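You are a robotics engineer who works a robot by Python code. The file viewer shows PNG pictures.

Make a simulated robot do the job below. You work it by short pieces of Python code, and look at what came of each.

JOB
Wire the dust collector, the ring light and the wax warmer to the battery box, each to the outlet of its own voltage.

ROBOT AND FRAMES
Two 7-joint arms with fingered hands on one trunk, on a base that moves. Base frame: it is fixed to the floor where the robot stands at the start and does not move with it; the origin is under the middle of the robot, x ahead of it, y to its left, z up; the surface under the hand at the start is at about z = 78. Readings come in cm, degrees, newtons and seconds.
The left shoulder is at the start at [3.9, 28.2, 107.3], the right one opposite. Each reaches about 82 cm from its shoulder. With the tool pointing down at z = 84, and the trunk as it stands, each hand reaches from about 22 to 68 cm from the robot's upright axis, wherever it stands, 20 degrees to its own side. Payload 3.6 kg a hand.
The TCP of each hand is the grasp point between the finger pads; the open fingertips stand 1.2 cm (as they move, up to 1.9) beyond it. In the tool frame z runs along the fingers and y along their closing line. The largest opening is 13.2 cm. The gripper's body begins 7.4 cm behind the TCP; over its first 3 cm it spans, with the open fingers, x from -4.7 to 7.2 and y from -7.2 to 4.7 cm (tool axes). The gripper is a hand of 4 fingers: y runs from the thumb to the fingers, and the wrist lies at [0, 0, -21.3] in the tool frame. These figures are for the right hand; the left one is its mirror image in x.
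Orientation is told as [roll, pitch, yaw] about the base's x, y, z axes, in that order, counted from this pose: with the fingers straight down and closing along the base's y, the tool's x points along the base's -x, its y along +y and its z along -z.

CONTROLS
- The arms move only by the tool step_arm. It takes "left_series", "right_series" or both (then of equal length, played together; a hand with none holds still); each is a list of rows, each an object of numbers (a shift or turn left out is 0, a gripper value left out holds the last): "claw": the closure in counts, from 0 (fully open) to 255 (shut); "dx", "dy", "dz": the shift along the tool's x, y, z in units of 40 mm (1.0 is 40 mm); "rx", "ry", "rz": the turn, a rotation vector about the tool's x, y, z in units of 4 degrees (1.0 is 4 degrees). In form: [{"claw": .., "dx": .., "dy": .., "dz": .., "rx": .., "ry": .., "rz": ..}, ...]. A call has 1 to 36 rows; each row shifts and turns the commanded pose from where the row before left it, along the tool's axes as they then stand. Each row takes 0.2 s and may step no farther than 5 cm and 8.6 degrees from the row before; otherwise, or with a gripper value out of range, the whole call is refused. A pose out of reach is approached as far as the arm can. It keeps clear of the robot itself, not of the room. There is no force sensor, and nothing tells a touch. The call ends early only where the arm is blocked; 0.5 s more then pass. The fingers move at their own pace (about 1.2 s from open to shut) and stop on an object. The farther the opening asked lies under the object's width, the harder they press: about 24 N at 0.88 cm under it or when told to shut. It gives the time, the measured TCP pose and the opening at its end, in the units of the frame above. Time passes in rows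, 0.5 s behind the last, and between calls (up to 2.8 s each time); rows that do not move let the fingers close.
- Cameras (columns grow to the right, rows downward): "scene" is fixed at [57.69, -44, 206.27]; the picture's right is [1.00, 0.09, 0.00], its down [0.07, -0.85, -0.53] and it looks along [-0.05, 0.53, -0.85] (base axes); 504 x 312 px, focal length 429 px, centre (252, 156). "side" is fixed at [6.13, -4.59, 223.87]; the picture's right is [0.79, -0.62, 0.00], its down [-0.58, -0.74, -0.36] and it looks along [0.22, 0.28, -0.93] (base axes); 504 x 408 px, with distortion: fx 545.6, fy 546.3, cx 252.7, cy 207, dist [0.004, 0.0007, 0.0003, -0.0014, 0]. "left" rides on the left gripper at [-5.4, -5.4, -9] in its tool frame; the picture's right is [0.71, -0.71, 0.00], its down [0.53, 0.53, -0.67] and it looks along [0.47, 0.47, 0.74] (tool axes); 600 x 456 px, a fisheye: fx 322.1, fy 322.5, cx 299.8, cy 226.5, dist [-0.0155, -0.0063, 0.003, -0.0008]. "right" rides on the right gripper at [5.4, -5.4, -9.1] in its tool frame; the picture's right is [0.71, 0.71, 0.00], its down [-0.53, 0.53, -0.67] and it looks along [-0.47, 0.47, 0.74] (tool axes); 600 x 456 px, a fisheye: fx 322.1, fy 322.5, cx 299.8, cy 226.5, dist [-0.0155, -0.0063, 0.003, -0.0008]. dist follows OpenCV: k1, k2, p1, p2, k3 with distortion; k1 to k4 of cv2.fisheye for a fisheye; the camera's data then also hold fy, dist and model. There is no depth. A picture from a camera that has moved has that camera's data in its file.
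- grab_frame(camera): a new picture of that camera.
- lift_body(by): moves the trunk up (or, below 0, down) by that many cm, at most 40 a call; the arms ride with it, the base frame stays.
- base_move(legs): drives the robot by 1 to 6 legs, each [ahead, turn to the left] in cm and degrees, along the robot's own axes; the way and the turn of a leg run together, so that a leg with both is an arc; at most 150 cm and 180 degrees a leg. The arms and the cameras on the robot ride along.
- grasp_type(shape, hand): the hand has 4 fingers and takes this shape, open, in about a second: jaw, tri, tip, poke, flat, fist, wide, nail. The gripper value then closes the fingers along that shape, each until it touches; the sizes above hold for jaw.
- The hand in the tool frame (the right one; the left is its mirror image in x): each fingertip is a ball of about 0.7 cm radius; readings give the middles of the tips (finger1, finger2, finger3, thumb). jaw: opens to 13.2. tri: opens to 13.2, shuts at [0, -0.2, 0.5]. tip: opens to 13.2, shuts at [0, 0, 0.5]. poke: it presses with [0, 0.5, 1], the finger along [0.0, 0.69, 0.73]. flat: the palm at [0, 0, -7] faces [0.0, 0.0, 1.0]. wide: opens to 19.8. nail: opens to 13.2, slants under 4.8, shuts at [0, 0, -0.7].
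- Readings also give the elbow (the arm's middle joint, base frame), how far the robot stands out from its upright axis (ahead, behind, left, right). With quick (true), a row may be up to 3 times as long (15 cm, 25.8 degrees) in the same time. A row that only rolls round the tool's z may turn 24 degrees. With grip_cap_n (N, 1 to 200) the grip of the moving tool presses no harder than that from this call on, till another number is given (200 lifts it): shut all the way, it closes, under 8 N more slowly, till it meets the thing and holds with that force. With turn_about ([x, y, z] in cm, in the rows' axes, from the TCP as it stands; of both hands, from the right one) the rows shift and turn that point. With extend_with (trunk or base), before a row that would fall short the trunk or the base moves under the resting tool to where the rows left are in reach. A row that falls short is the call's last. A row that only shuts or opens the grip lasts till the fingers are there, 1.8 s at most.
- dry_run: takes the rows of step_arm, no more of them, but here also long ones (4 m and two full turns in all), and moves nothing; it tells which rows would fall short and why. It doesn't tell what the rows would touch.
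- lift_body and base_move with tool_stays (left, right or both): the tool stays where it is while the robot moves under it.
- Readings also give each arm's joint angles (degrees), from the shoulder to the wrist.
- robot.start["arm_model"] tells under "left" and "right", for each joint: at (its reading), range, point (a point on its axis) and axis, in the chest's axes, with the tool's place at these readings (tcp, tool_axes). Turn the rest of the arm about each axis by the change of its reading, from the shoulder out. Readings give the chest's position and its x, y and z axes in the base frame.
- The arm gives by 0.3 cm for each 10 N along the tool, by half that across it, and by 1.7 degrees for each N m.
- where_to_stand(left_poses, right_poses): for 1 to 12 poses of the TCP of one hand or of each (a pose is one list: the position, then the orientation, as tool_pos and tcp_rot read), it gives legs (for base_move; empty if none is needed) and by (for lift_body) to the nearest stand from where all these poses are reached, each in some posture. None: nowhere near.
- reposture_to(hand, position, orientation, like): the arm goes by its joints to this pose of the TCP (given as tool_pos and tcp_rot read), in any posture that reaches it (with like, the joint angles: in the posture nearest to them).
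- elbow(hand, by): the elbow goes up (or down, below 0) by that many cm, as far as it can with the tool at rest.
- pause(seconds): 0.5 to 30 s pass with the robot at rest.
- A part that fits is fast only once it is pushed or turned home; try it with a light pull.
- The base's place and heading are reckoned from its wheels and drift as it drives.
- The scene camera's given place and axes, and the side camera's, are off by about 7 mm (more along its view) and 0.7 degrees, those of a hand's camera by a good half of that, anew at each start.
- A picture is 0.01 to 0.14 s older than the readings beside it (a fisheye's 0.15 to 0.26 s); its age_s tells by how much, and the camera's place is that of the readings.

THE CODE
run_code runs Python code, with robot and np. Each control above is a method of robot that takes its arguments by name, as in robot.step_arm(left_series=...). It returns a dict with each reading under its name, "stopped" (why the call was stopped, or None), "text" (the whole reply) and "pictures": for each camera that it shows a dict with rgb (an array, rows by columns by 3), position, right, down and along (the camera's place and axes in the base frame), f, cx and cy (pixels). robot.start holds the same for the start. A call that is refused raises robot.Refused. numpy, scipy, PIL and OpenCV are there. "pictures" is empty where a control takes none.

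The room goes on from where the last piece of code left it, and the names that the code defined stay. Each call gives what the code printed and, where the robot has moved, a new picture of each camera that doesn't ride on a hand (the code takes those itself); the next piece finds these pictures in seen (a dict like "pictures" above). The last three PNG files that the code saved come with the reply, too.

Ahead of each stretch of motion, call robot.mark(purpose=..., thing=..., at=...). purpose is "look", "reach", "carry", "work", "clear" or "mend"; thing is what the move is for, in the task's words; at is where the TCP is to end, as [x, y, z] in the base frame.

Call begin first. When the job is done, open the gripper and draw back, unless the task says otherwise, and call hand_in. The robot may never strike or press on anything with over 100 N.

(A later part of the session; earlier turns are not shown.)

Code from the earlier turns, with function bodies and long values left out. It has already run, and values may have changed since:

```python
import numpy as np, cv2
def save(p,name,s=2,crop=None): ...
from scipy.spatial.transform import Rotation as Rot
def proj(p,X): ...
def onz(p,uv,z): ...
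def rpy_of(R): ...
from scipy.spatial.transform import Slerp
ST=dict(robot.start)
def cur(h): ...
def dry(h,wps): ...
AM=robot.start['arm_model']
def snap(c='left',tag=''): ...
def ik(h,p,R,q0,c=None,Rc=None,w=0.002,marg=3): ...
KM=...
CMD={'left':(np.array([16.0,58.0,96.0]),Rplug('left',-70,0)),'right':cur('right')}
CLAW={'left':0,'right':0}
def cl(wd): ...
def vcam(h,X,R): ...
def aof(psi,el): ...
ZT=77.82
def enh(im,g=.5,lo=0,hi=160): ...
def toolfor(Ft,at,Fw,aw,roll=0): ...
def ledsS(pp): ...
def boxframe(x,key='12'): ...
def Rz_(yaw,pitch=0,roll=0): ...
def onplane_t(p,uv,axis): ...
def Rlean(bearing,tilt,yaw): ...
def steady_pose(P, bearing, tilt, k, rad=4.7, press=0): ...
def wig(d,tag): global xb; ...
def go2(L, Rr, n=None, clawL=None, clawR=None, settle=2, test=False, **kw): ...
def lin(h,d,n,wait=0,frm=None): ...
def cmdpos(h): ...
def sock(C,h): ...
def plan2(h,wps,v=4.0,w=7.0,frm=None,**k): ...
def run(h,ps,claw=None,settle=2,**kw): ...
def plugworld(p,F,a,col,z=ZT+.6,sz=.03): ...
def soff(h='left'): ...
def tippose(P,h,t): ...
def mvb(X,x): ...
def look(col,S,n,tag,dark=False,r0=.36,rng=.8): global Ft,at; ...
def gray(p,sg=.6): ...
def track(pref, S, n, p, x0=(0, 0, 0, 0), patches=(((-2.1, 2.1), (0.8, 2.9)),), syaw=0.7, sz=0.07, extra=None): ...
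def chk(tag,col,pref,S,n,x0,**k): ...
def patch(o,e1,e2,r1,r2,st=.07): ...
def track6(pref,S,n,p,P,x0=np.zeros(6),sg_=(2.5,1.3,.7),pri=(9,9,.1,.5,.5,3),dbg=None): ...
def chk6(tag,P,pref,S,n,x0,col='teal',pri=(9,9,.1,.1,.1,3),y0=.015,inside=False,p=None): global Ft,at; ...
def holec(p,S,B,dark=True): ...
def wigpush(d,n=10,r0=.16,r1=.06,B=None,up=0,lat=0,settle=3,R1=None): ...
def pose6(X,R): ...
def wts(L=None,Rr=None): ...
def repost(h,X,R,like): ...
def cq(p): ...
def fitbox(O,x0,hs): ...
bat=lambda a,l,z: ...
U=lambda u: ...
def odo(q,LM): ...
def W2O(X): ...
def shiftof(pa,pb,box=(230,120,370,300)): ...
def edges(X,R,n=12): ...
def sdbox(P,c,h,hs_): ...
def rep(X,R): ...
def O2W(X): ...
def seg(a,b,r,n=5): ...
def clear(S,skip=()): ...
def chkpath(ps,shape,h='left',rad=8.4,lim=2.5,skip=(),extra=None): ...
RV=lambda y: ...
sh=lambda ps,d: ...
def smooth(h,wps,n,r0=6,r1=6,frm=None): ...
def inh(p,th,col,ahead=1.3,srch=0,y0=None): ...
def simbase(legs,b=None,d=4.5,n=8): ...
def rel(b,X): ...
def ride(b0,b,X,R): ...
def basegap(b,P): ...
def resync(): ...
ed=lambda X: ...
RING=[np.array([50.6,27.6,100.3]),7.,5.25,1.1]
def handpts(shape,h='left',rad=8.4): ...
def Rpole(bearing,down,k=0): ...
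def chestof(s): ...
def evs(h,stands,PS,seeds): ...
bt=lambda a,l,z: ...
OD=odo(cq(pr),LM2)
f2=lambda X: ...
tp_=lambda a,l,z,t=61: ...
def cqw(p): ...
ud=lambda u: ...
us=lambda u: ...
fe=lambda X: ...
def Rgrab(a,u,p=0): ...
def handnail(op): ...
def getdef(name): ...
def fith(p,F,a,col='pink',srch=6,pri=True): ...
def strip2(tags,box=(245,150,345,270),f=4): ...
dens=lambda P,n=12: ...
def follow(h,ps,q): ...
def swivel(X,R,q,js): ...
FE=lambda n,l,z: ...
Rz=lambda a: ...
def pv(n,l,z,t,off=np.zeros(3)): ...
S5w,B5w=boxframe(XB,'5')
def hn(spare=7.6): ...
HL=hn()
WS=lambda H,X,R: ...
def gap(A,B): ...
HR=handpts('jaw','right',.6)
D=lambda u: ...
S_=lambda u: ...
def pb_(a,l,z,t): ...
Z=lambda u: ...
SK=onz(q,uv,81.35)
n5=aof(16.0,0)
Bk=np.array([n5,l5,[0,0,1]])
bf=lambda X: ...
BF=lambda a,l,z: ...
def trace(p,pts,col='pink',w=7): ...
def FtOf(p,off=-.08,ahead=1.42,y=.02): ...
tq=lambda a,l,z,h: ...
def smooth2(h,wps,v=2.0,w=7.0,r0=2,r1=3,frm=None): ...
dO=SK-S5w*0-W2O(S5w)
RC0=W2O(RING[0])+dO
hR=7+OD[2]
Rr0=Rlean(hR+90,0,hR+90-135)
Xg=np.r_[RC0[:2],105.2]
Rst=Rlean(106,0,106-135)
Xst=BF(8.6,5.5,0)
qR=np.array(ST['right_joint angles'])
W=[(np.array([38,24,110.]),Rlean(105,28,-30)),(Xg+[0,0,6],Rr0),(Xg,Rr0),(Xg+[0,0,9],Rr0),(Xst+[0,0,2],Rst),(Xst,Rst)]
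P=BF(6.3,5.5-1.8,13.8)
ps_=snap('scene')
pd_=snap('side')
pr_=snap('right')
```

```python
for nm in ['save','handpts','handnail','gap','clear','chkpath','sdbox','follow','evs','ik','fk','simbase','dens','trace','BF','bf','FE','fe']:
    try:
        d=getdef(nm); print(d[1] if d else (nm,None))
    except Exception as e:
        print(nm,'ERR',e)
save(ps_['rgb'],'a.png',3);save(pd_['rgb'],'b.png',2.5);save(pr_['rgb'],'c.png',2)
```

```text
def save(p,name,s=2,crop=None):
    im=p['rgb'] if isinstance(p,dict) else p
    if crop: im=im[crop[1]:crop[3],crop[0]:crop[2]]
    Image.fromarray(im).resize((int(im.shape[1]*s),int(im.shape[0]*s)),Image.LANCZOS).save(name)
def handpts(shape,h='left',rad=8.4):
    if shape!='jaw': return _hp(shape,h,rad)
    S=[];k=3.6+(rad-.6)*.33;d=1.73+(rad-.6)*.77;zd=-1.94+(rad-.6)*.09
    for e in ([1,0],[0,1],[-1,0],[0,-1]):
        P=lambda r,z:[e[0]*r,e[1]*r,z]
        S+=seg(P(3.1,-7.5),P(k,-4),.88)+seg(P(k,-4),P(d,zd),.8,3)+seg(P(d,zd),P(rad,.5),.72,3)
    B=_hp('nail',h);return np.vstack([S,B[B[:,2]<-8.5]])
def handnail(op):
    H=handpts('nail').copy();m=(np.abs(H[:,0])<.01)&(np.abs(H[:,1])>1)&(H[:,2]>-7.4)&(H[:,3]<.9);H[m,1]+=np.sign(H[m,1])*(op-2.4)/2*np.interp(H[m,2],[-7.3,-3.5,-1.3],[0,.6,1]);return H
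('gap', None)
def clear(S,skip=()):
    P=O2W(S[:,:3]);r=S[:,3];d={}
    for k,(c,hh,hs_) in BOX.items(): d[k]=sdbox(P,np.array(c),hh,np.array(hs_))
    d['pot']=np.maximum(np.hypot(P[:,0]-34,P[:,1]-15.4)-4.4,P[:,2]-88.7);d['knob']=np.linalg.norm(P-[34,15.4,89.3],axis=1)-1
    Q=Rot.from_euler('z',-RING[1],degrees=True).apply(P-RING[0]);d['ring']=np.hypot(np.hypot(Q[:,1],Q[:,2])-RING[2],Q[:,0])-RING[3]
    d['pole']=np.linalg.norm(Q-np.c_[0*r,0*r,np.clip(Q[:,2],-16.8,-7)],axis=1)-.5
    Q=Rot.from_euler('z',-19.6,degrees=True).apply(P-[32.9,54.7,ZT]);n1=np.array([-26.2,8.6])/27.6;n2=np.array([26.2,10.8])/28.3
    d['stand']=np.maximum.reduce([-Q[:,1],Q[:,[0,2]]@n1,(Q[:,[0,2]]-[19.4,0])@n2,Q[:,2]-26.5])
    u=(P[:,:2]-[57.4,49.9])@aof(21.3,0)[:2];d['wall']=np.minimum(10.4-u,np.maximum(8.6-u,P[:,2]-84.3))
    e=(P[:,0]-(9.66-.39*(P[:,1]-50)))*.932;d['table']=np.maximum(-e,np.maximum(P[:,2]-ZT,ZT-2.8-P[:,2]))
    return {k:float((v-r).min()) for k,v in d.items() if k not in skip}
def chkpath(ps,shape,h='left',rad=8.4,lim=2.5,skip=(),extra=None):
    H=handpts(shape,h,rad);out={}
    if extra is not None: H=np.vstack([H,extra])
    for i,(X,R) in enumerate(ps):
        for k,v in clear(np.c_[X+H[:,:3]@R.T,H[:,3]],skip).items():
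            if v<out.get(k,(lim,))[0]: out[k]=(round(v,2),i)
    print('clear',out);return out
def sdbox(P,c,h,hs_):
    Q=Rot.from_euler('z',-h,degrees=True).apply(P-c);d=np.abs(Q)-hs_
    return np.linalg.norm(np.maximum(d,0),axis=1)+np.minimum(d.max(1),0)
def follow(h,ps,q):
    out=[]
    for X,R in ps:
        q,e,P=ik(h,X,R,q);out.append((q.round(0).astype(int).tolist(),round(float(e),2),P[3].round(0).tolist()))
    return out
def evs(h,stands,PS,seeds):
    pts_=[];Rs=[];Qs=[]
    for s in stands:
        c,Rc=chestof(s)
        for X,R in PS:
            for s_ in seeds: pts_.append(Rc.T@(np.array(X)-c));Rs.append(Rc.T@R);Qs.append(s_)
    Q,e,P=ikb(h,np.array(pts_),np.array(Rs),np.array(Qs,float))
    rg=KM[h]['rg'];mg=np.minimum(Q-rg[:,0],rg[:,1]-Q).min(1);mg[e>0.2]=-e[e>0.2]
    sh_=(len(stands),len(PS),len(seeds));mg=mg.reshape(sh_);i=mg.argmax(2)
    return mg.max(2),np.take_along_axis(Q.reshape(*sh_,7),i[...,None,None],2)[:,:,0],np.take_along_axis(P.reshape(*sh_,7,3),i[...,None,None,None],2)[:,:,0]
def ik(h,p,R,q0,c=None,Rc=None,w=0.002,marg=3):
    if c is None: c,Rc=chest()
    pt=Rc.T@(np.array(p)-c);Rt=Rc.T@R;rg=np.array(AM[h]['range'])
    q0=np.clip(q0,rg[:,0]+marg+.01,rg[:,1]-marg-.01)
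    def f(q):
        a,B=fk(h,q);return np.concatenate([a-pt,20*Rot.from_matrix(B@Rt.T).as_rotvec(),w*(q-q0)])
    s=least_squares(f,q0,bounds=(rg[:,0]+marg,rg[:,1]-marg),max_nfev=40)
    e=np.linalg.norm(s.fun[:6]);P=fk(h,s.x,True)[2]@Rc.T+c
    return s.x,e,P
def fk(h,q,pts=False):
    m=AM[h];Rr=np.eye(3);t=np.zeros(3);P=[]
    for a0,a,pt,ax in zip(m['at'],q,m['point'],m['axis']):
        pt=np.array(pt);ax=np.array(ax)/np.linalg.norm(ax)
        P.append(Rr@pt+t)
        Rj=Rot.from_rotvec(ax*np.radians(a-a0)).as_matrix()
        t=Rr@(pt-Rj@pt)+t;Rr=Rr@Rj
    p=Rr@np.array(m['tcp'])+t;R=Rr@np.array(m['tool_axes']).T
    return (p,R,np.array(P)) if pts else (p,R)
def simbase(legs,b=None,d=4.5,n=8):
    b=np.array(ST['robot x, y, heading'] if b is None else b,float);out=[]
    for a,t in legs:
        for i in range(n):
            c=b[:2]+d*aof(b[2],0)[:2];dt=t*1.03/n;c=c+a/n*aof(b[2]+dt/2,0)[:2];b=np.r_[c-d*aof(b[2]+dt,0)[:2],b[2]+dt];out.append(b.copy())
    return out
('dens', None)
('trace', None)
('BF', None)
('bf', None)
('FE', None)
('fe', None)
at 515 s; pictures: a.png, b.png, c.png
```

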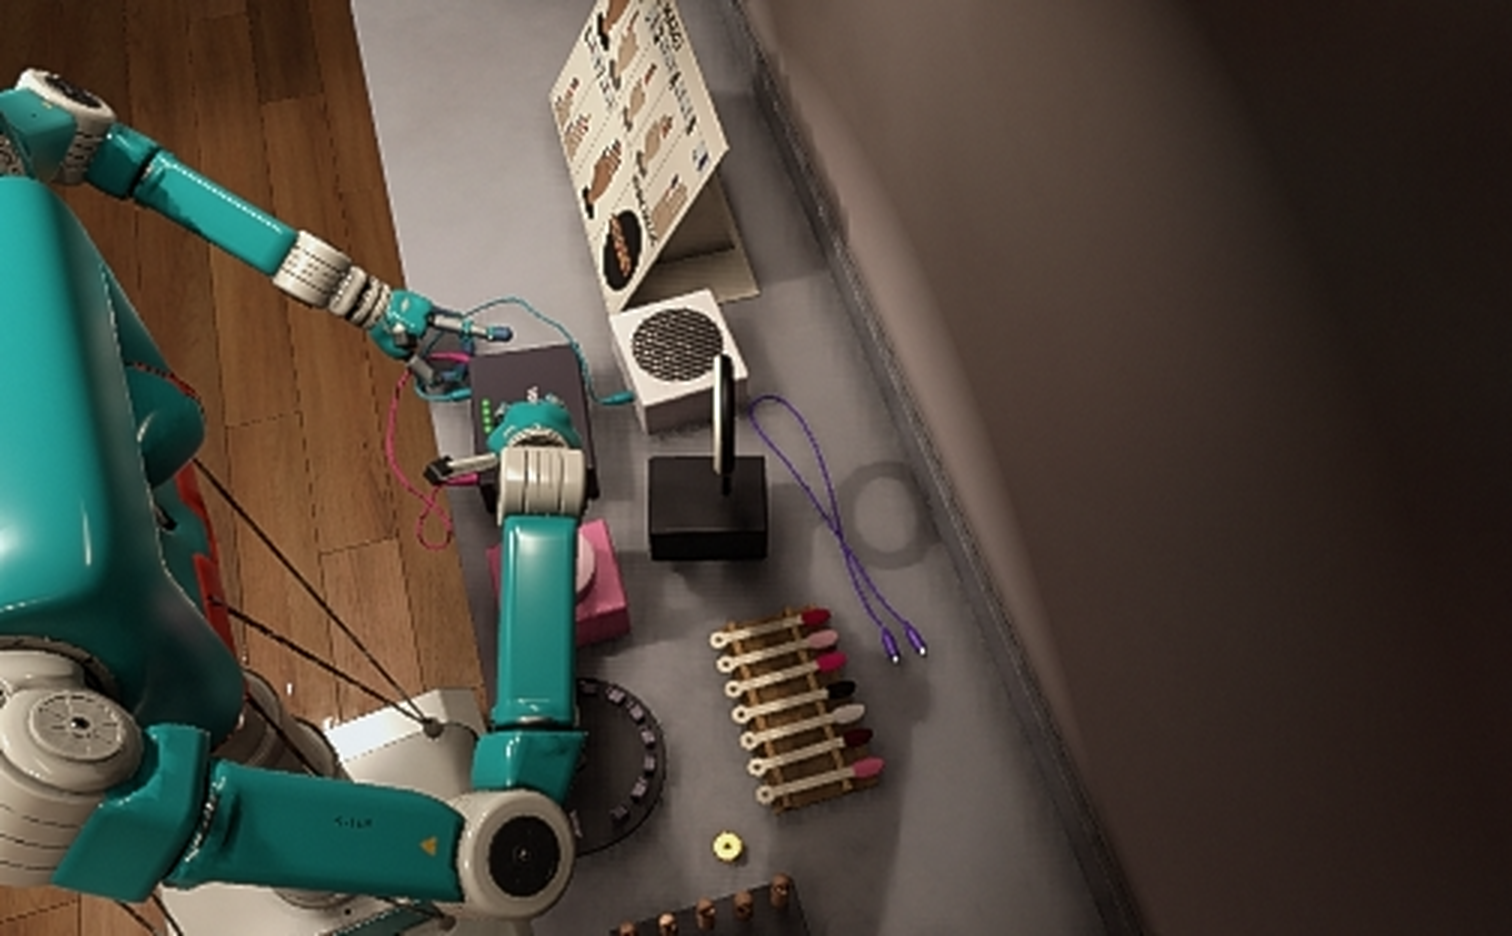

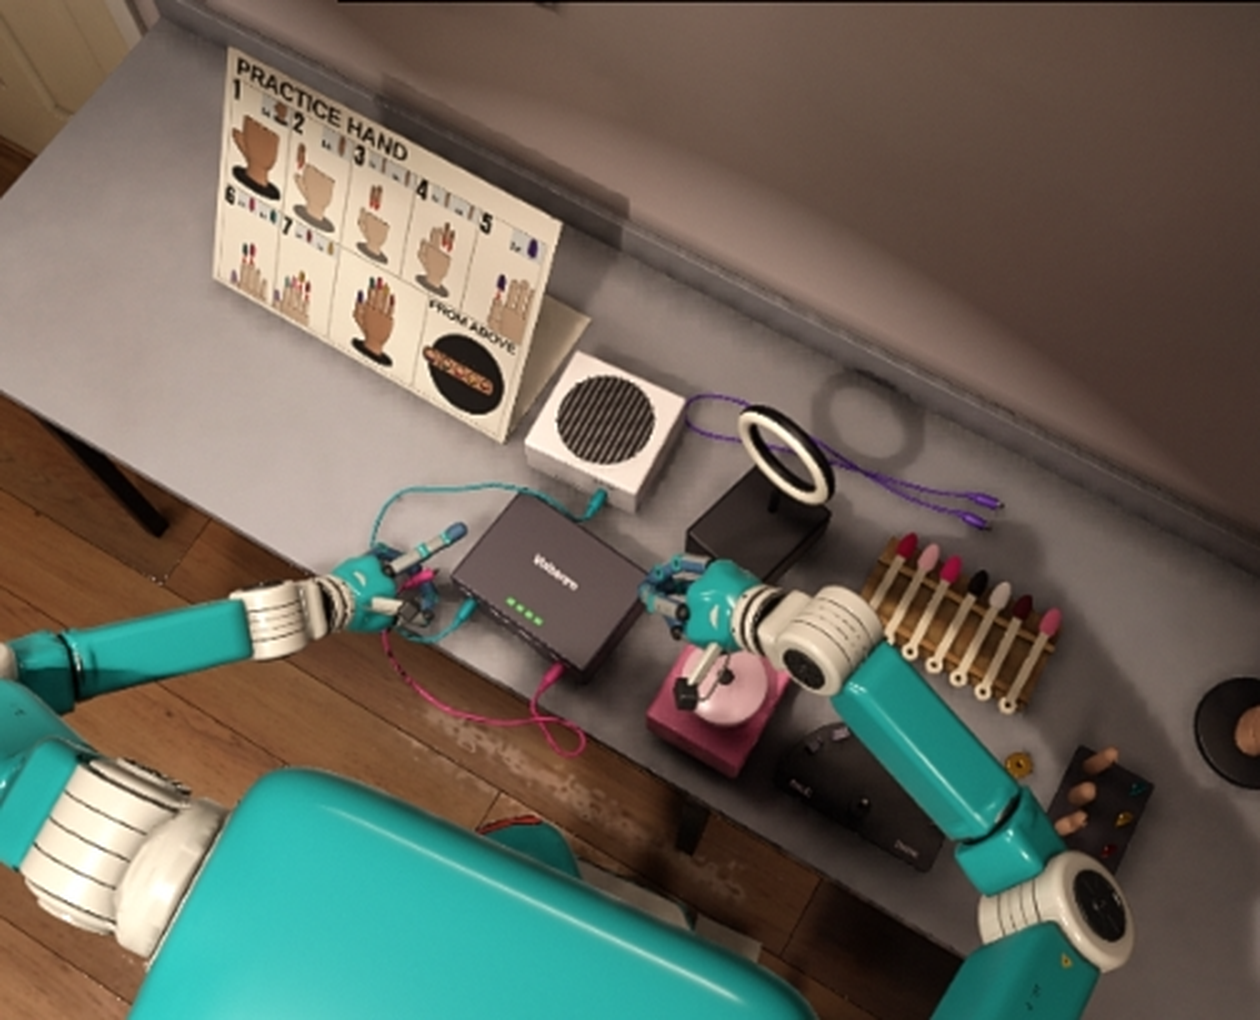

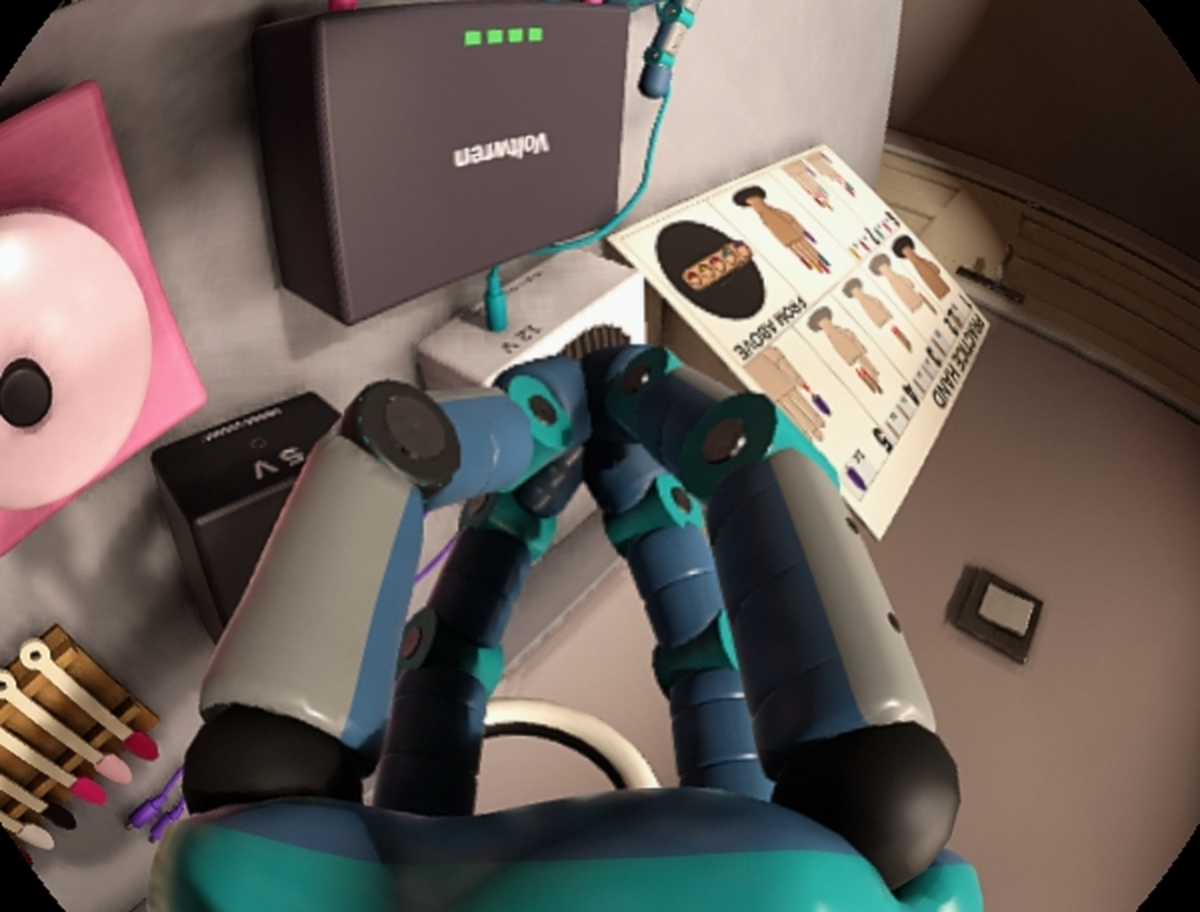

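```python
print('RING',RING,'RC0',RC0,'Xg',Xg,'SK',SK,'OD',OD)
print('cmd',CMD['right'][0],rpy_of(CMD['right'][1]),CLAW,ST['right_joint angles'],ST['chest position'],AM['right']['range'])
qR=np.array(ST['right_joint angles'],float)
CS=BF(8.6,5.5,6.91+100.3-ZT)
print('CS',CS)
for lean in (0,10,15,20,25,30,35):
  for k in (0,):
    R=Rlean(97.7,lean,97.7-135+90*k);t=R[:,2]
    R2=Rot.from_euler('z',8.3,degrees=True).as_matrix()@R;t2=R2[:,2]
    ps=[(RC0-9*t,R),(RC0-1.7*t,R),(RC0-1.7*t+[0,0,9],R),(CS-1.7*t2+[0,0,2],R2),(CS+1.2*t2,R2)]
    print(lean,k)
    for o in follow('right',ps,qR): print('   ',o)
im=cv2.resize(pd_['rgb'],None,fx=6,fy=6,interpolation=cv2.INTER_CUBIC);q=cqw(pd_)
e1=aof(97.7,0)
for a in np.linspace(0,2*np.pi,40):
    for r in (4.15,6.35):
        u=proj(q,W2O(RING[0])+r*(np.cos(a)*e1+np.sin(a)*np.array([0,0,1])))[0];cv2.circle(im,tuple(((u+.5)*6).astype(int)),2,(255,0,0),-1)
save(im,'a.png',1.5,(260*6,145*6,350*6,245*6))
```

```text
RING [array([ 50.6,  27.6, 100.3]), 7.0, 5.25, 1.1] RC0 [ 50.27  27.84 100.3 ] Xg [ 50.27  27.84 105.2 ] SK [22.36 28.47 81.35] OD [-1.1   0.12  0.71]
cmd [ 31.5  24.  101. ] [ 40.12  32.8  -12.73] {'left': 255, 'right': 255.0} [44.9, 26.9, -49.4, 104.8, 65.2, -57.8, 30.5] [-2.93, 0.29, 126.69] [[-66.0, 170.0], [-23.0, 147.0], [-147.0, 147.0], [2.0, 144.0], [-164.0, 164.0], [-115.0, 115.0], [-172.0, 172.0]]
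CS [ 29.11  36.13 107.21]
0 0
    ([97, -1, -61, 11, 79, -91, 7], 0.94, [32.0, 3.0, 130.0])
    ([90, -3, -67, 11, 82, -83, 7], 1.11, [32.0, 3.0, 126.0])
    ([98, -1, -61, 11, 80, -92, 7], 0.99, [32.0, 3.0, 131.0])
    ([104, -17, -59, 21, 82, -94, 25], 0.0, [24.0, 8.0, 130.0])
    ([99, -18, -62, 22, 80, -90, 25], 0.0, [24.0, 8.0, 128.0])
10 0
    ([85, 13, -50, 43, 73, -91, 19], 0.0, [39.0, -3.0, 126.0])
    ([81, 7, -52, 33, 70, -83, 14], 0.0, [37.0, -2.0, 123.0])
    ([89, 10, -50, 35, 73, -92, 16], 0.0, [38.0, -2.0, 128.0])
    ([91, -5, -52, 51, 72, -93, 37], 0.0, [32.0, 4.0, 126.0])
    ([86, -8, -55, 48, 70, -88, 36], 0.0, [31.0, 4.0, 124.0])
15 0
    ([80, 18, -49, 53, 74, -89, 22], 0.0, [41.0, -6.0, 124.0])
    ([77, 12, -52, 44, 71, -81, 17], 0.0, [39.0, -4.0, 122.0])
    ([85, 15, -49, 45, 75, -89, 20], 0.0, [40.0, -4.0, 126.0])
    ([87, -2, -52, 59, 72, -89, 40], 0.0, [33.0, 2.0, 125.0])
    ([83, -4, -55, 56, 70, -85, 39], 0.0, [33.0, 3.0, 123.0])
20 0
    ([76, 22, -48, 61, 75, -85, 23], 0.0, [42.0, -9.0, 123.0])
    ([74, 15, -51, 51, 72, -78, 19], 0.0, [40.0, -7.0, 120.0])
    ([81, 18, -48, 53, 76, -86, 22], 0.0, [41.0, -6.0, 125.0])
    ([84, 2, -52, 66, 71, -86, 42], 0.0, [35.0, 1.0, 124.0])
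    ([80, -1, -55, 62, 69, -81, 40], 0.0, [34.0, 1.0, 122.0])
25 0
    ([72, 26, -46, 67, 76, -82, 24], 0.0, [43.0, -12.0, 121.0])
    ([70, 18, -49, 56, 73, -74, 19], 0.0, [41.0, -9.0, 119.0])
    ([78, 21, -46, 59, 76, -82, 23], 0.0, [42.0, -8.0, 124.0])
    ([81, 4, -52, 72, 70, -82, 44], 0.0, [36.0, -1.0, 123.0])
    ([77, 2, -55, 68, 68, -77, 42], 0.0, [35.0, -0.0, 120.0])
30 0
    ([68, 28, -44, 72, 76, -78, 24], 0.0, [43.0, -14.0, 120.0])
    ([67, 20, -48, 61, 73, -70, 19], 0.0, [41.0, -10.0, 118.0])
    ([74, 23, -45, 64, 77, -78, 23], 0.0, [42.0, -10.0, 122.0])
    ([77, 7, -51, 77, 69, -78, 45], 0.0, [37.0, -2.0, 121.0])
    ([74, 4, -55, 72, 66, -73, 42], 0.0, [36.0, -2.0, 119.0])
35 0
    ([64, 31, -43, 76, 77, -74, 23], 0.0, [43.0, -16.0, 118.0])
    ([64, 22, -46, 64, 74, -67, 18], 0.0, [41.0, -12.0, 116.0])
    ([71, 25, -43, 68, 77, -75, 23], 0.0, [43.0, -12.0, 121.0])
    ([74, 9, -51, 81, 67, -74, 45], 0.0, [38.0, -4.0, 120.0])
    ([71, 5, -54, 76, 64, -70, 43], 0.0, [36.0, -3.0, 118.0])
at 515 s; pictures: a.png
```

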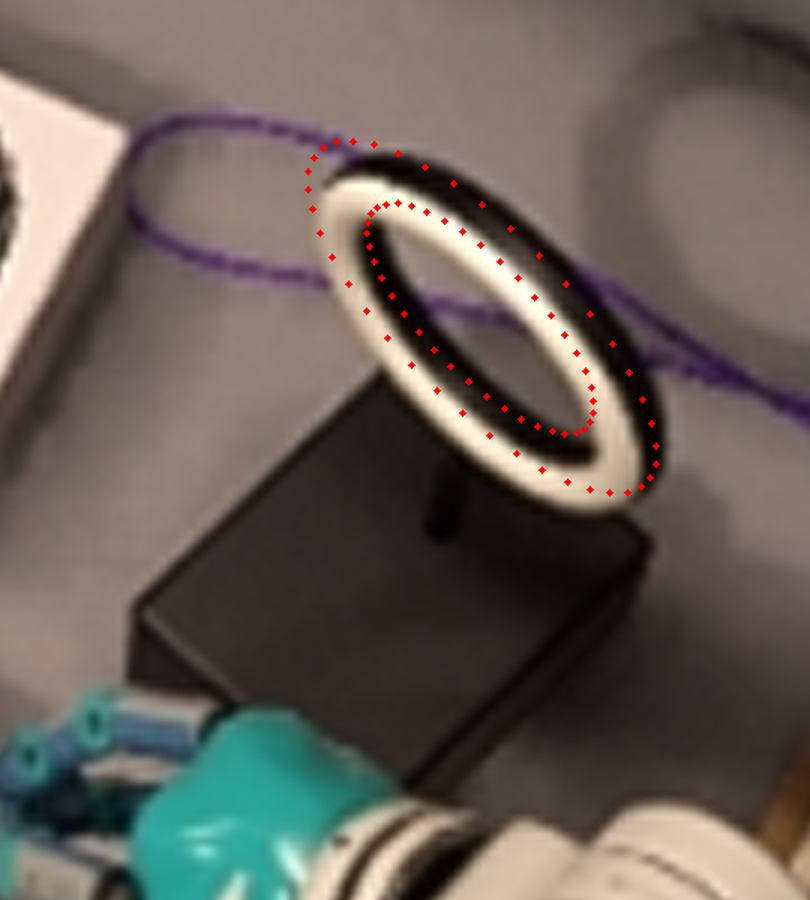

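```python
Rr1=Rlean(97.7,22,97.7-135);t1=Rr1[:,2]
Xpre=RC0-9.7*t1
p0,R0=CMD['right']
Rm=Slerp([0,1],Rot.from_matrix([R0,Rr1]))(.65).as_matrix()
psA=smooth2('right',[(np.array([41.5,23.3,107.6]),Rm),(Xpre,Rr1)],v=2.2,w=5)
print(len(psA));chkpath(psA,'jaw','right',4.5,lim=5)
print(dry('right',psA+[(RC0-1.7*t1,Rr1),(RC0-1.7*t1+[0,0,9],Rr1)]))
for d in (9.7,8,6,4,3,2,1.5,1,0,-1):
    for rad in (4.5,1.2,.7):
        H=handpts('jaw','right',rad);X=RC0-d*t1-np.array([.62,0,0])
        print(d,rad,round(clear(np.c_[X+H[:,:3]@Rr1.T,H[:,3]])['ring'],2),end=' | ')
    print()
q=vcam('right',Xpre,Rr1);print(q['position'],proj(q,[RC0+[0,0,5.25],RC0,RC0-[0,0,5.25],RC0+5.25*aof(97.7,0),RC0-5.25*aof(97.7,0)]))
print(np.round(ST['right_fingertips'],2),(np.array(ST['right_fingertips'])-cur('right')[0])@cur('right')[1])
```

```text
13
clear {'ring': (2.05, 8)}
every row is in reach
right fingertips at the last pose, as now bent (base frame): [[50.0, 27.5, 110.3], [50.7, 27.5, 110.4], [50.9, 26.8, 110.2], [50.1, 26.8, 110.3]]
9.7 4.5 3.68 | 9.7 1.2 2.26 | 9.7 0.7 2.18 | 
8 4.5 2.48 | 8 1.2 0.63 | 8 0.7 0.5 | 
6 4.5 1.55 | 6 1.2 -0.91 | 6 0.7 -1.25 | 
4 4.5 1.4 | 4 1.2 -0.56 | 4 0.7 -0.83 | 
3 4.5 1.47 | 3 1.2 -0.35 | 3 0.7 -0.61 | 
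2 4.5 1.46 | 2 1.2 -0.02 | 2 0.7 -0.21 | 
1.5 4.5 1.51 | 1.5 1.2 0.24 | 1.5 0.7 0.06 | 
1 4.5 1.46 | 1 1.2 0.35 | 1 0.7 0.19 | 
0 4.5 1.07 | 0 1.2 0.59 | 0 0.7 0.5 | 
-1 4.5 0.58 | -1 1.2 0.46 | -1 0.7 0.4 | 
[ 43.51  20.59 117.72] [[325.29 156.09]
 [287.8  117.48]
 [263.67  93.61]
 [361.2  108.15]
 [202.63 133.4 ]]
[[ 0.52 -0.08  0.65]
 [-0.03  0.49  0.52]
 [-0.61  0.03  0.4 ]
 [-0.03 -0.46  0.39]] [[-33.02 -86.26  55.59]
 [-32.53 -86.23  56.23]
 [-32.2  -86.89  56.13]
 [-32.78 -86.94  55.63]]
at 515 s; pictures: scene, side
```

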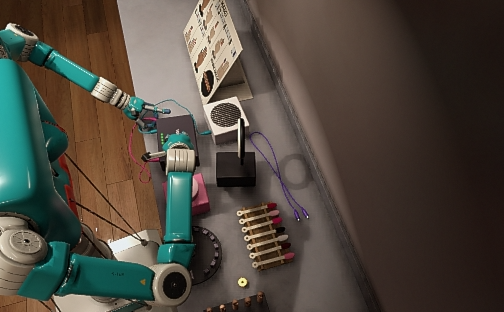

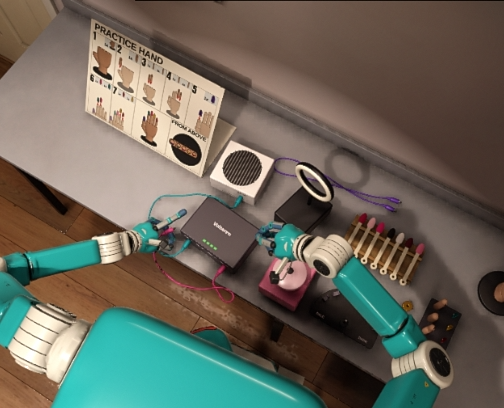

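```python
robot.mark(purpose='reach',thing='ring light',at=[float(v) for v in RC0-1.7*t1])
n=len(psA)
r=run('right',psA,claw=np.interp(np.arange(n)+1,[0,n*.7],[255,cl(7.6)]),settle=3,grip_cap_n=200)
print('left',ST['left_tool_pos'],ST['left_tcp_rot'],ST['left_grip_width'])
pr=snap('right','ringpre');psc=snap('scene');psd=snap('side');save(pr,'a.png',2)
```

```text
stopped: None | t 519.1 right [50.8, 24.1, 109.23] [15.8, 15.5, -35.2] w 7.53 q [75.3, 24.6, -47.5, 64.2, 76.5, -84.3, 24.3] elbow [42.37, -10.6, 123.24] chest [-2.91, 0.3, 126.69]
["right joints allow a turn about the tool's z of: [150.0, -190.0]"]
  lag [ 0.04 -0.14 -0.06] [-0.03  0.19 -0.03] tips [[4.37, 0.02, 0.51], [-0.04, 4.4, 0.56], [-4.39, 0.05, 0.51], [-0.05, -4.4, 0.44]]
left [16.37, 46.37, 78.36] [-0.1, -47.3, -1.7] 0.94
at 519 s; pictures: scene, side, a.png
```

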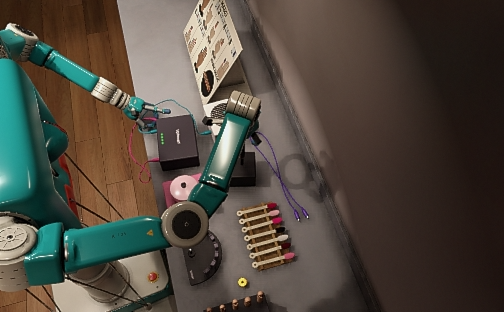

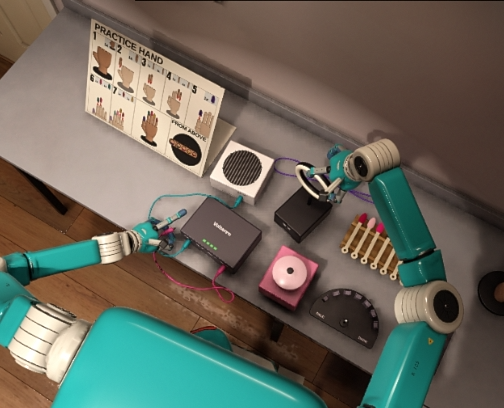

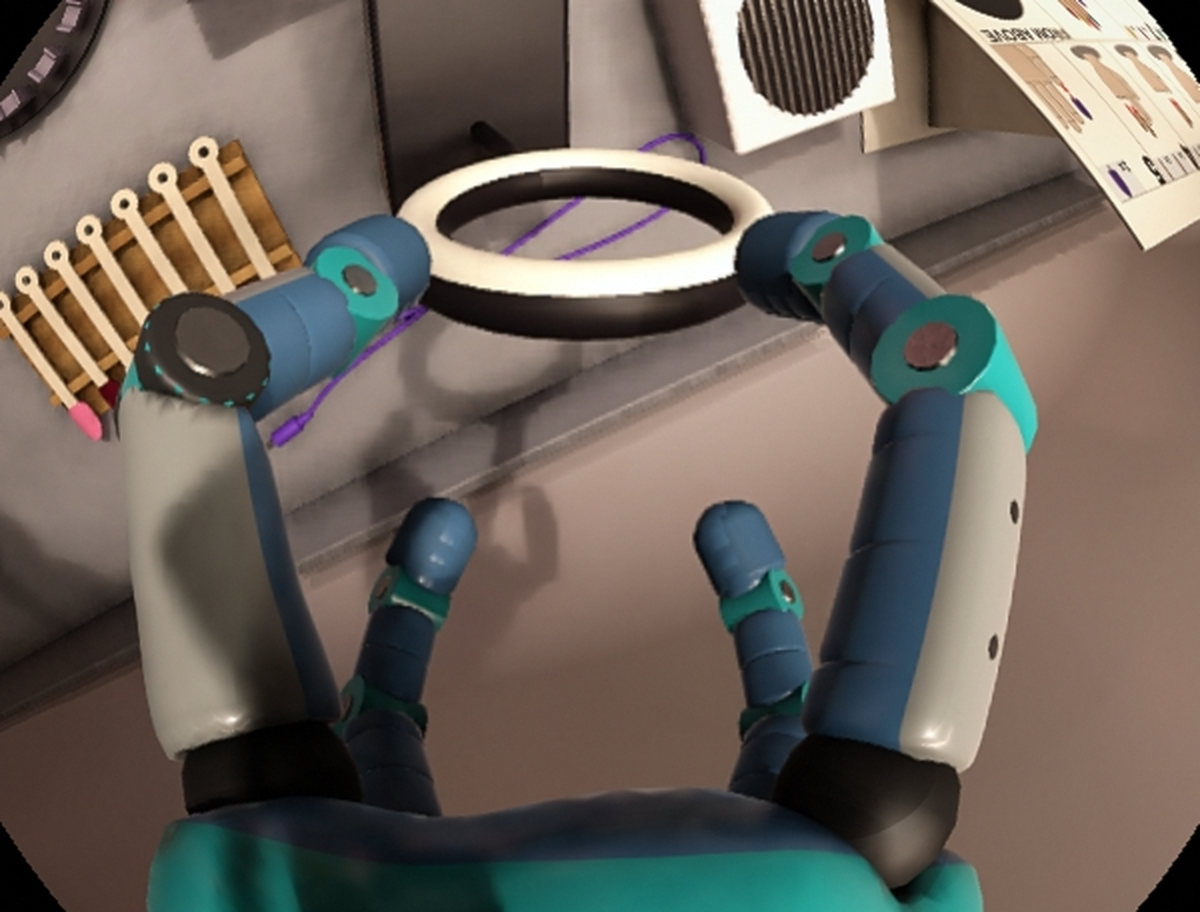

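```python
q=cq(pr)
print('pole foot',onz(q,(239.5,66),84.73), 'edges',[onz(q,u,84.73).round(2).tolist() for u in [(189,10),(196,85),(283,10),(283,70)]])
def torus_sil(q,C,hd,Rr_,r,n=60):
    e1=aof(hd+90,0);e2=np.array([0,0,1.]);nn=aof(hd,0);P=[]
    for a in np.linspace(0,2*np.pi,n,endpoint=False):
        c=C+Rr_*(np.cos(a)*e1+np.sin(a)*e2);T=-np.sin(a)*e1+np.cos(a)*e2;v=c-q['position'];w=np.cross(T,v);w/=np.linalg.norm(w)
        P+= [c+r*w,c-r*w]
    return np.array(P)
def ov(q,P,s=3,col=(255,0,0),im=None):
    im=cv2.resize(q['rgb'],None,fx=s,fy=s,interpolation=cv2.INTER_CUBIC) if im is None else im
    for u in proj(q,P): 
        if np.all(np.abs(u)<5000): cv2.circle(im,tuple(int(v) for v in (u+.5)*s),2,col,-1)
    return im
im=ov(q,torus_sil(q,RC0,7.7,5.25,1.1))
save(im,'a.png',1.5,(170*3,0,420*3,200*3))
```

```text
pole foot [50.22 27.69 84.73] edges [[44.15, 22.24, 84.73], [52.08, 23.2, 84.73], [43.89, 31.74, 84.73], [50.64, 32.53, 84.73]]
at 519 s; pictures: a.png
```

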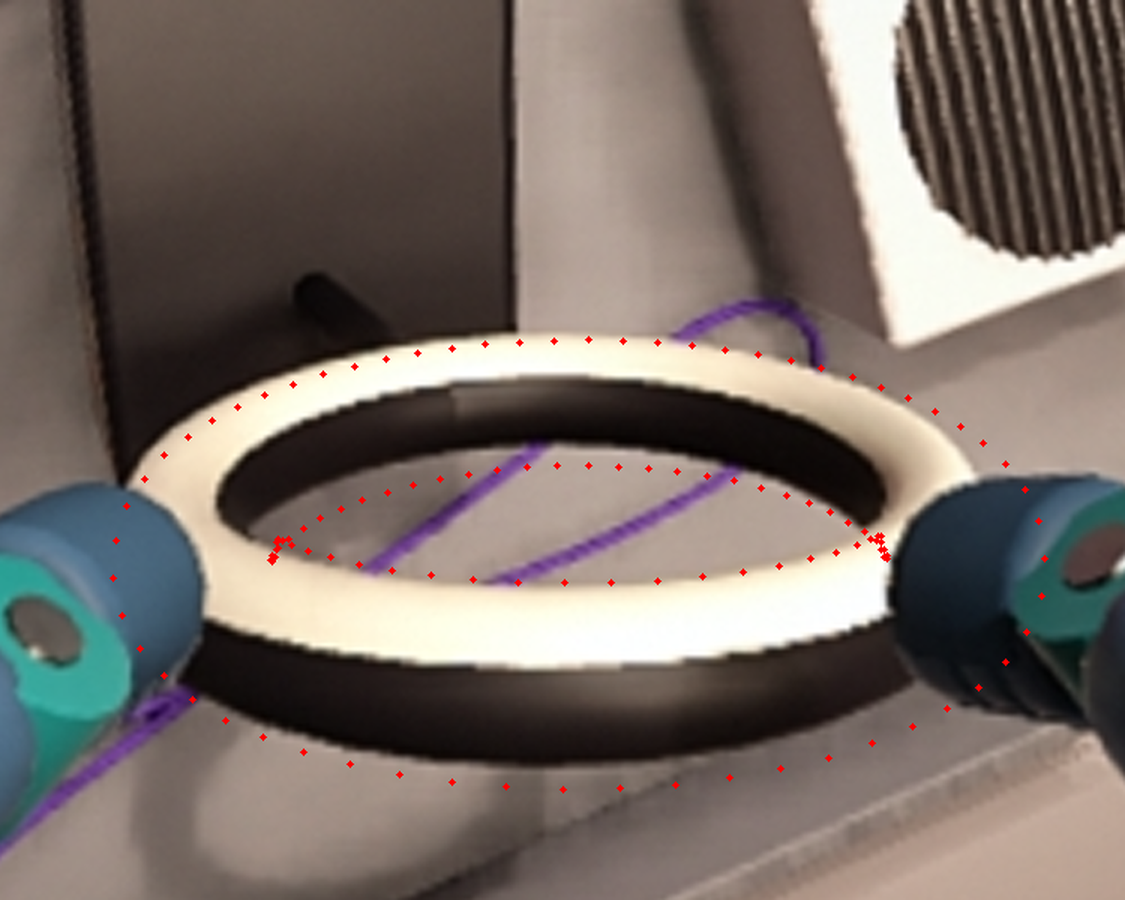

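```python
RC0=np.array([50.12,27.62,100.3]);Xg=RC0-1.9*t1
robot.mark(purpose='reach',thing='ring light',at=[float(v) for v in Xg])
ps=smooth('right',[(Xg,Rr1)],8,2,4);ps+=[ps[-1]]*7
r=run('right',ps,claw=np.interp(np.arange(15)+1,[0,6,15],[cl(7.6),cl(6.4),255]),settle=3,grip_cap_n=20)
pr2=snap('right','ringgrip');save(pr2,'a.png',2)
```

```text
stopped: None | t 524.6 right [50.17, 26.92, 102.05] [15.8, 15.5, -35.2] w 0.01 q [72.1, 17.3, -50.1, 54.8, 72.5, -76.8, 20.1] elbow [40.57, -7.59, 119.99] chest [-2.91, 0.3, 126.69]
["right joints allow a turn about the tool's z of: [160.0, -190.0]"]
  lag [-0.05  0.01 -0.01] [-0.03  0.19 -0.03] tips [[0.53, -0.05, 0.49], [0.01, 0.58, 0.5], [-0.53, -0.02, 0.5], [0.02, -0.6, 0.48]]
at 525 s; pictures: scene, side, a.png
```

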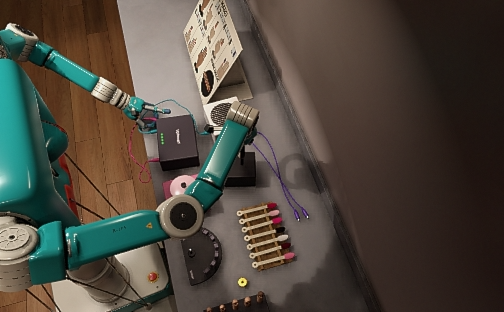

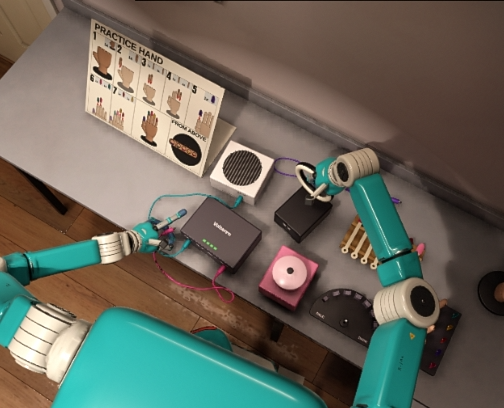

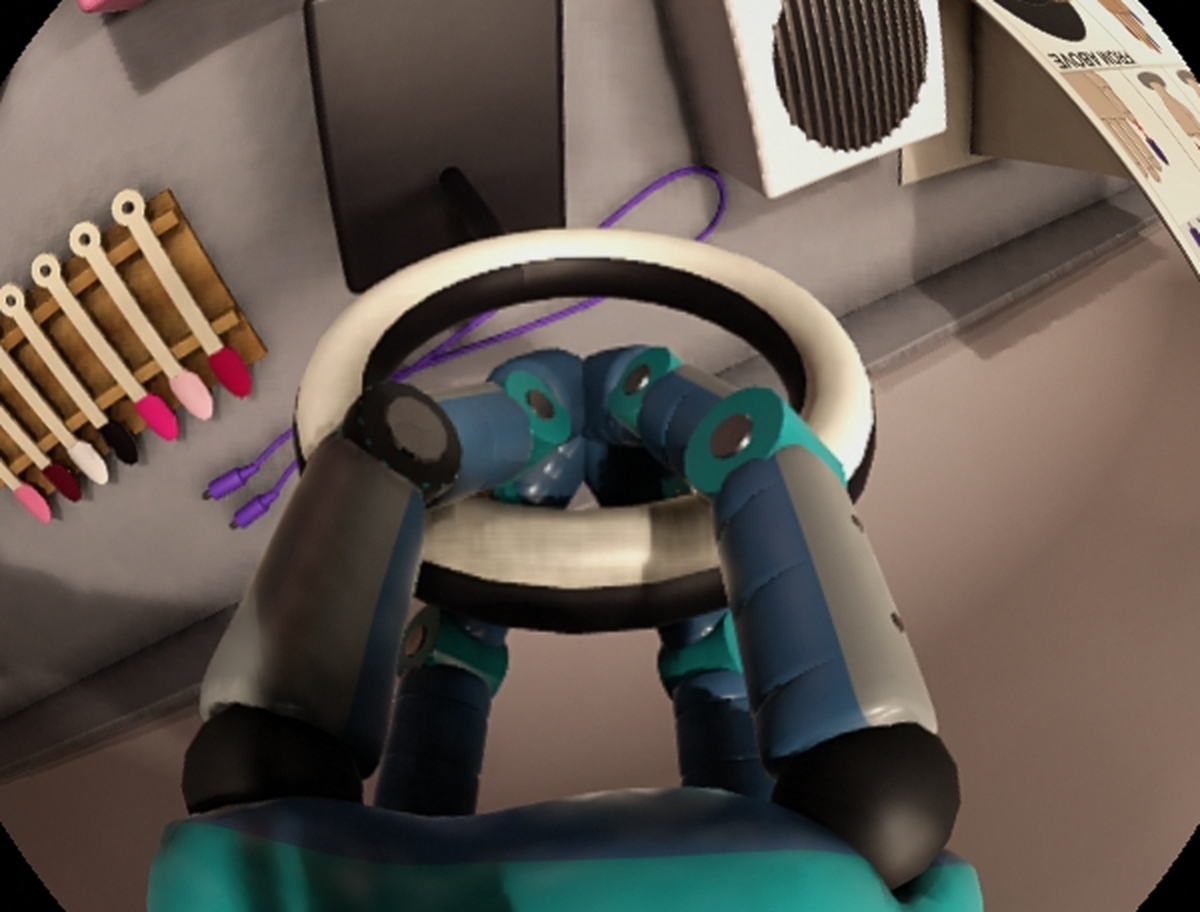

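```python
robot.mark(purpose='carry',thing='ring light',at=[float(v) for v in CS-1.9*t1])
ps=smooth('right',[(Xg+[0,0,2.5],Rr1)],6,3,2)
r=run('right',ps,settle=3,grip_cap_n=200)
pr3=snap('right','ringlift');save(pr3,'a.png',2)
```

```text
stopped: None | t 527.1 right [50.21, 26.69, 104.53] [15.8, 15.5, -35.2] w 0.01 q [74.4, 19.1, -50.8, 56.7, 74.9, -78.4, 21.7] elbow [41.09, -8.26, 121.4] chest [-2.91, 0.2, 126.64]
["right joints allow a turn about the tool's z of: [150.0, -190.0]"]
  lag [-0.01 -0.22 -0.03] [-0.03  0.19 -0.03] tips [[0.53, -0.05, 0.49], [0.01, 0.58, 0.5], [-0.53, -0.02, 0.5], [0.02, -0.56, 0.55]]
at 527 s; pictures: scene, side, a.png
```

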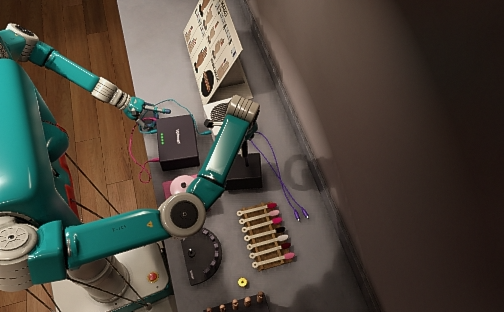

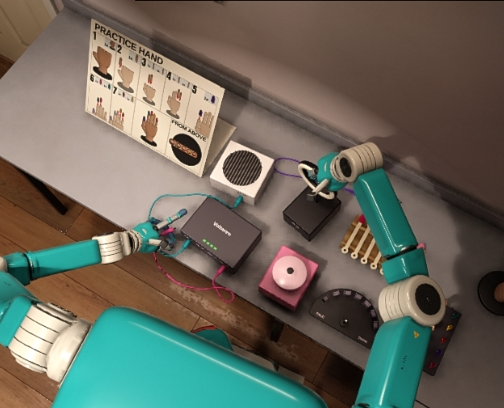

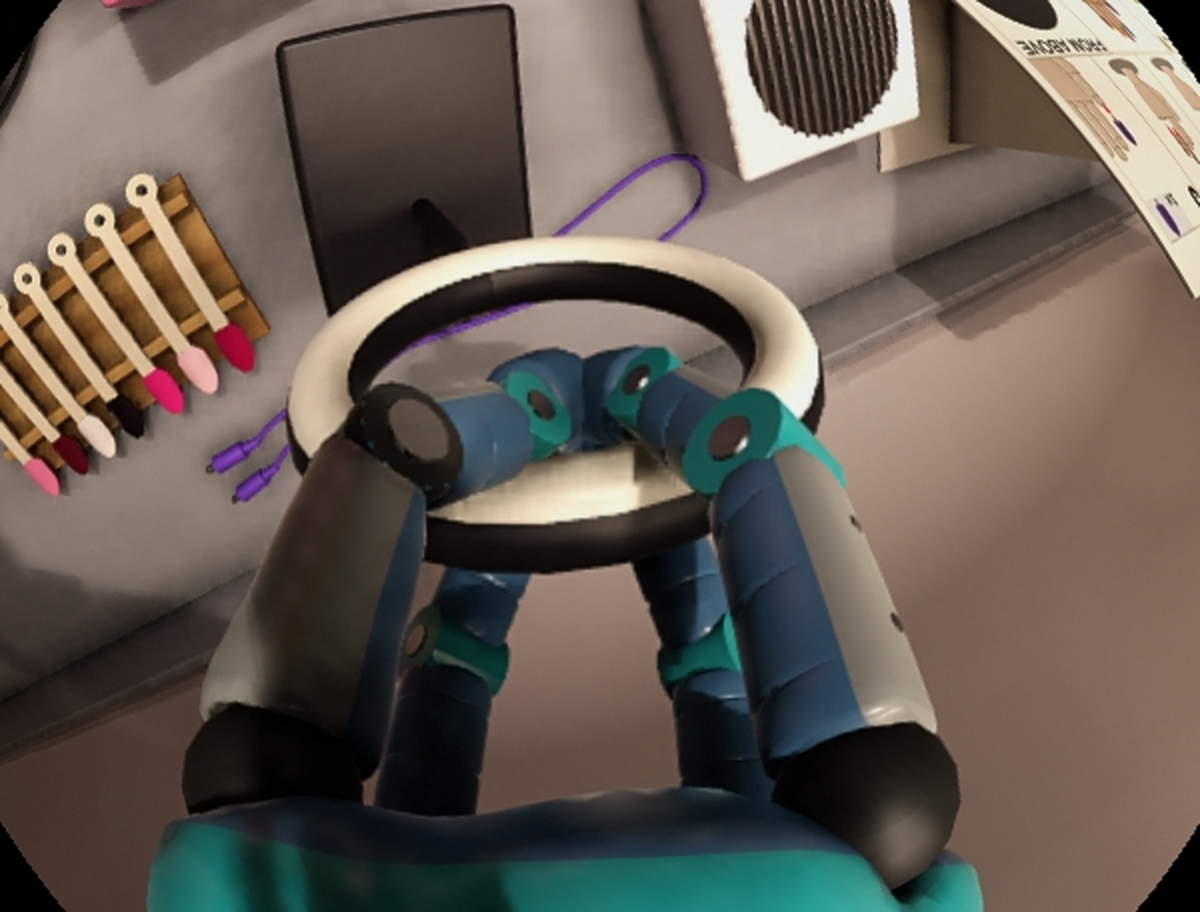

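```python
print(getdef('edgesearch')[1] if getdef('edgesearch') else None)
LP=dict(Rb=5.25,rb=.85,xb=.2,Rw=5.25,rw=.7,xw=-.4,x0=-8.6,x1=4.0,hw=4.75,zt=-15.57,zb=-22.48)
def lampR(x): return (Rot.from_euler('z',x[5],degrees=True)*Rot.from_euler('y',x[4],degrees=True)*Rot.from_euler('x',x[3],degrees=True)).as_matrix()
def tsil(cam,C,R,Rr_,r,n=120):
    a=np.linspace(0,2*np.pi,n,endpoint=False)[:,None];c=C+Rr_*(np.cos(a)*R[:,1]+np.sin(a)*R[:,2]);T=-np.sin(a)*R[:,1]+np.cos(a)*R[:,2]
    w=np.cross(T,c-cam);w/=np.linalg.norm(w,axis=1)[:,None];return c+r*w,c-r*w
def lampedges(x,LP=LP):
    R=lampR(x);C=np.array(x[:3]);c=lambda a,b,z:C+R@[a,b,z];L=LP
    T=[c(L['x0'],-L['hw'],L['zt']),c(L['x0'],L['hw'],L['zt']),c(L['x1'],L['hw'],L['zt']),c(L['x1'],-L['hw'],L['zt'])]
    Bm=[t+R[:,2]*(L['zb']-L['zt']) for t in T];return np.array(T),np.array(Bm),c(0,0,L['zt'])
def lampdraw(q,x,s=3,im=None):
    R=lampR(x);C=np.array(x[:3]);T,Bm,pf=lampedges(x);P=[pf[None]]
    for i in range(4): P+=[np.linspace(T[i],T[(i+1)%4],14),np.linspace(Bm[i],Bm[(i+1)%4],7),np.linspace(T[i],Bm[i],5)]
    im=ov(q,np.vstack(P),s,im=im)
    im=ov(q,np.vstack(tsil(q['position'],C+R[:,0]*LP['xw'],R,LP['Rw'],LP['rw'],40)),s,(0,200,255),im)
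    return ov(q,np.vstack(tsil(q['position'],C+R[:,0]*LP['xb'],R,LP['Rb'],LP['rb'],40)),s,(0,255,0),im)
xl0=np.r_[RC0,0,0,7.3]
q=cq(pr2);q['rgb']=enh(pr2['rgb'],.6,0,255)
save(lampdraw(q,xl0),'a.png',1.2,(130*3,0,460*3,330*3))
q=cq(pr3);q['rgb']=enh(pr3['rgb'],.6,0,255)
save(q['rgb'],'b.png',3.6,(130,0,460,330))
```

```text
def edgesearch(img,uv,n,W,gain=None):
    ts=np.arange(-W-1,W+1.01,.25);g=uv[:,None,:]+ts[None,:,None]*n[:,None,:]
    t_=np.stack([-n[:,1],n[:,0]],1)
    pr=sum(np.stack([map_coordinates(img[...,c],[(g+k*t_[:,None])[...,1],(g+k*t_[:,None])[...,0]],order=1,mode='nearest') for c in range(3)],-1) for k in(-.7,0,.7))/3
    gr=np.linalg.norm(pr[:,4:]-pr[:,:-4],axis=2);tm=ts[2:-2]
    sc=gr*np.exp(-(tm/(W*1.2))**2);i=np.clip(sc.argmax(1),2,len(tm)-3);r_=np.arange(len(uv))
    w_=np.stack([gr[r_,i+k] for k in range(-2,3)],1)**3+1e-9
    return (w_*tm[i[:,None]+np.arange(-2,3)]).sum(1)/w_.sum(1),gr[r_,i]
at 527 s; pictures: a.png, b.png
```

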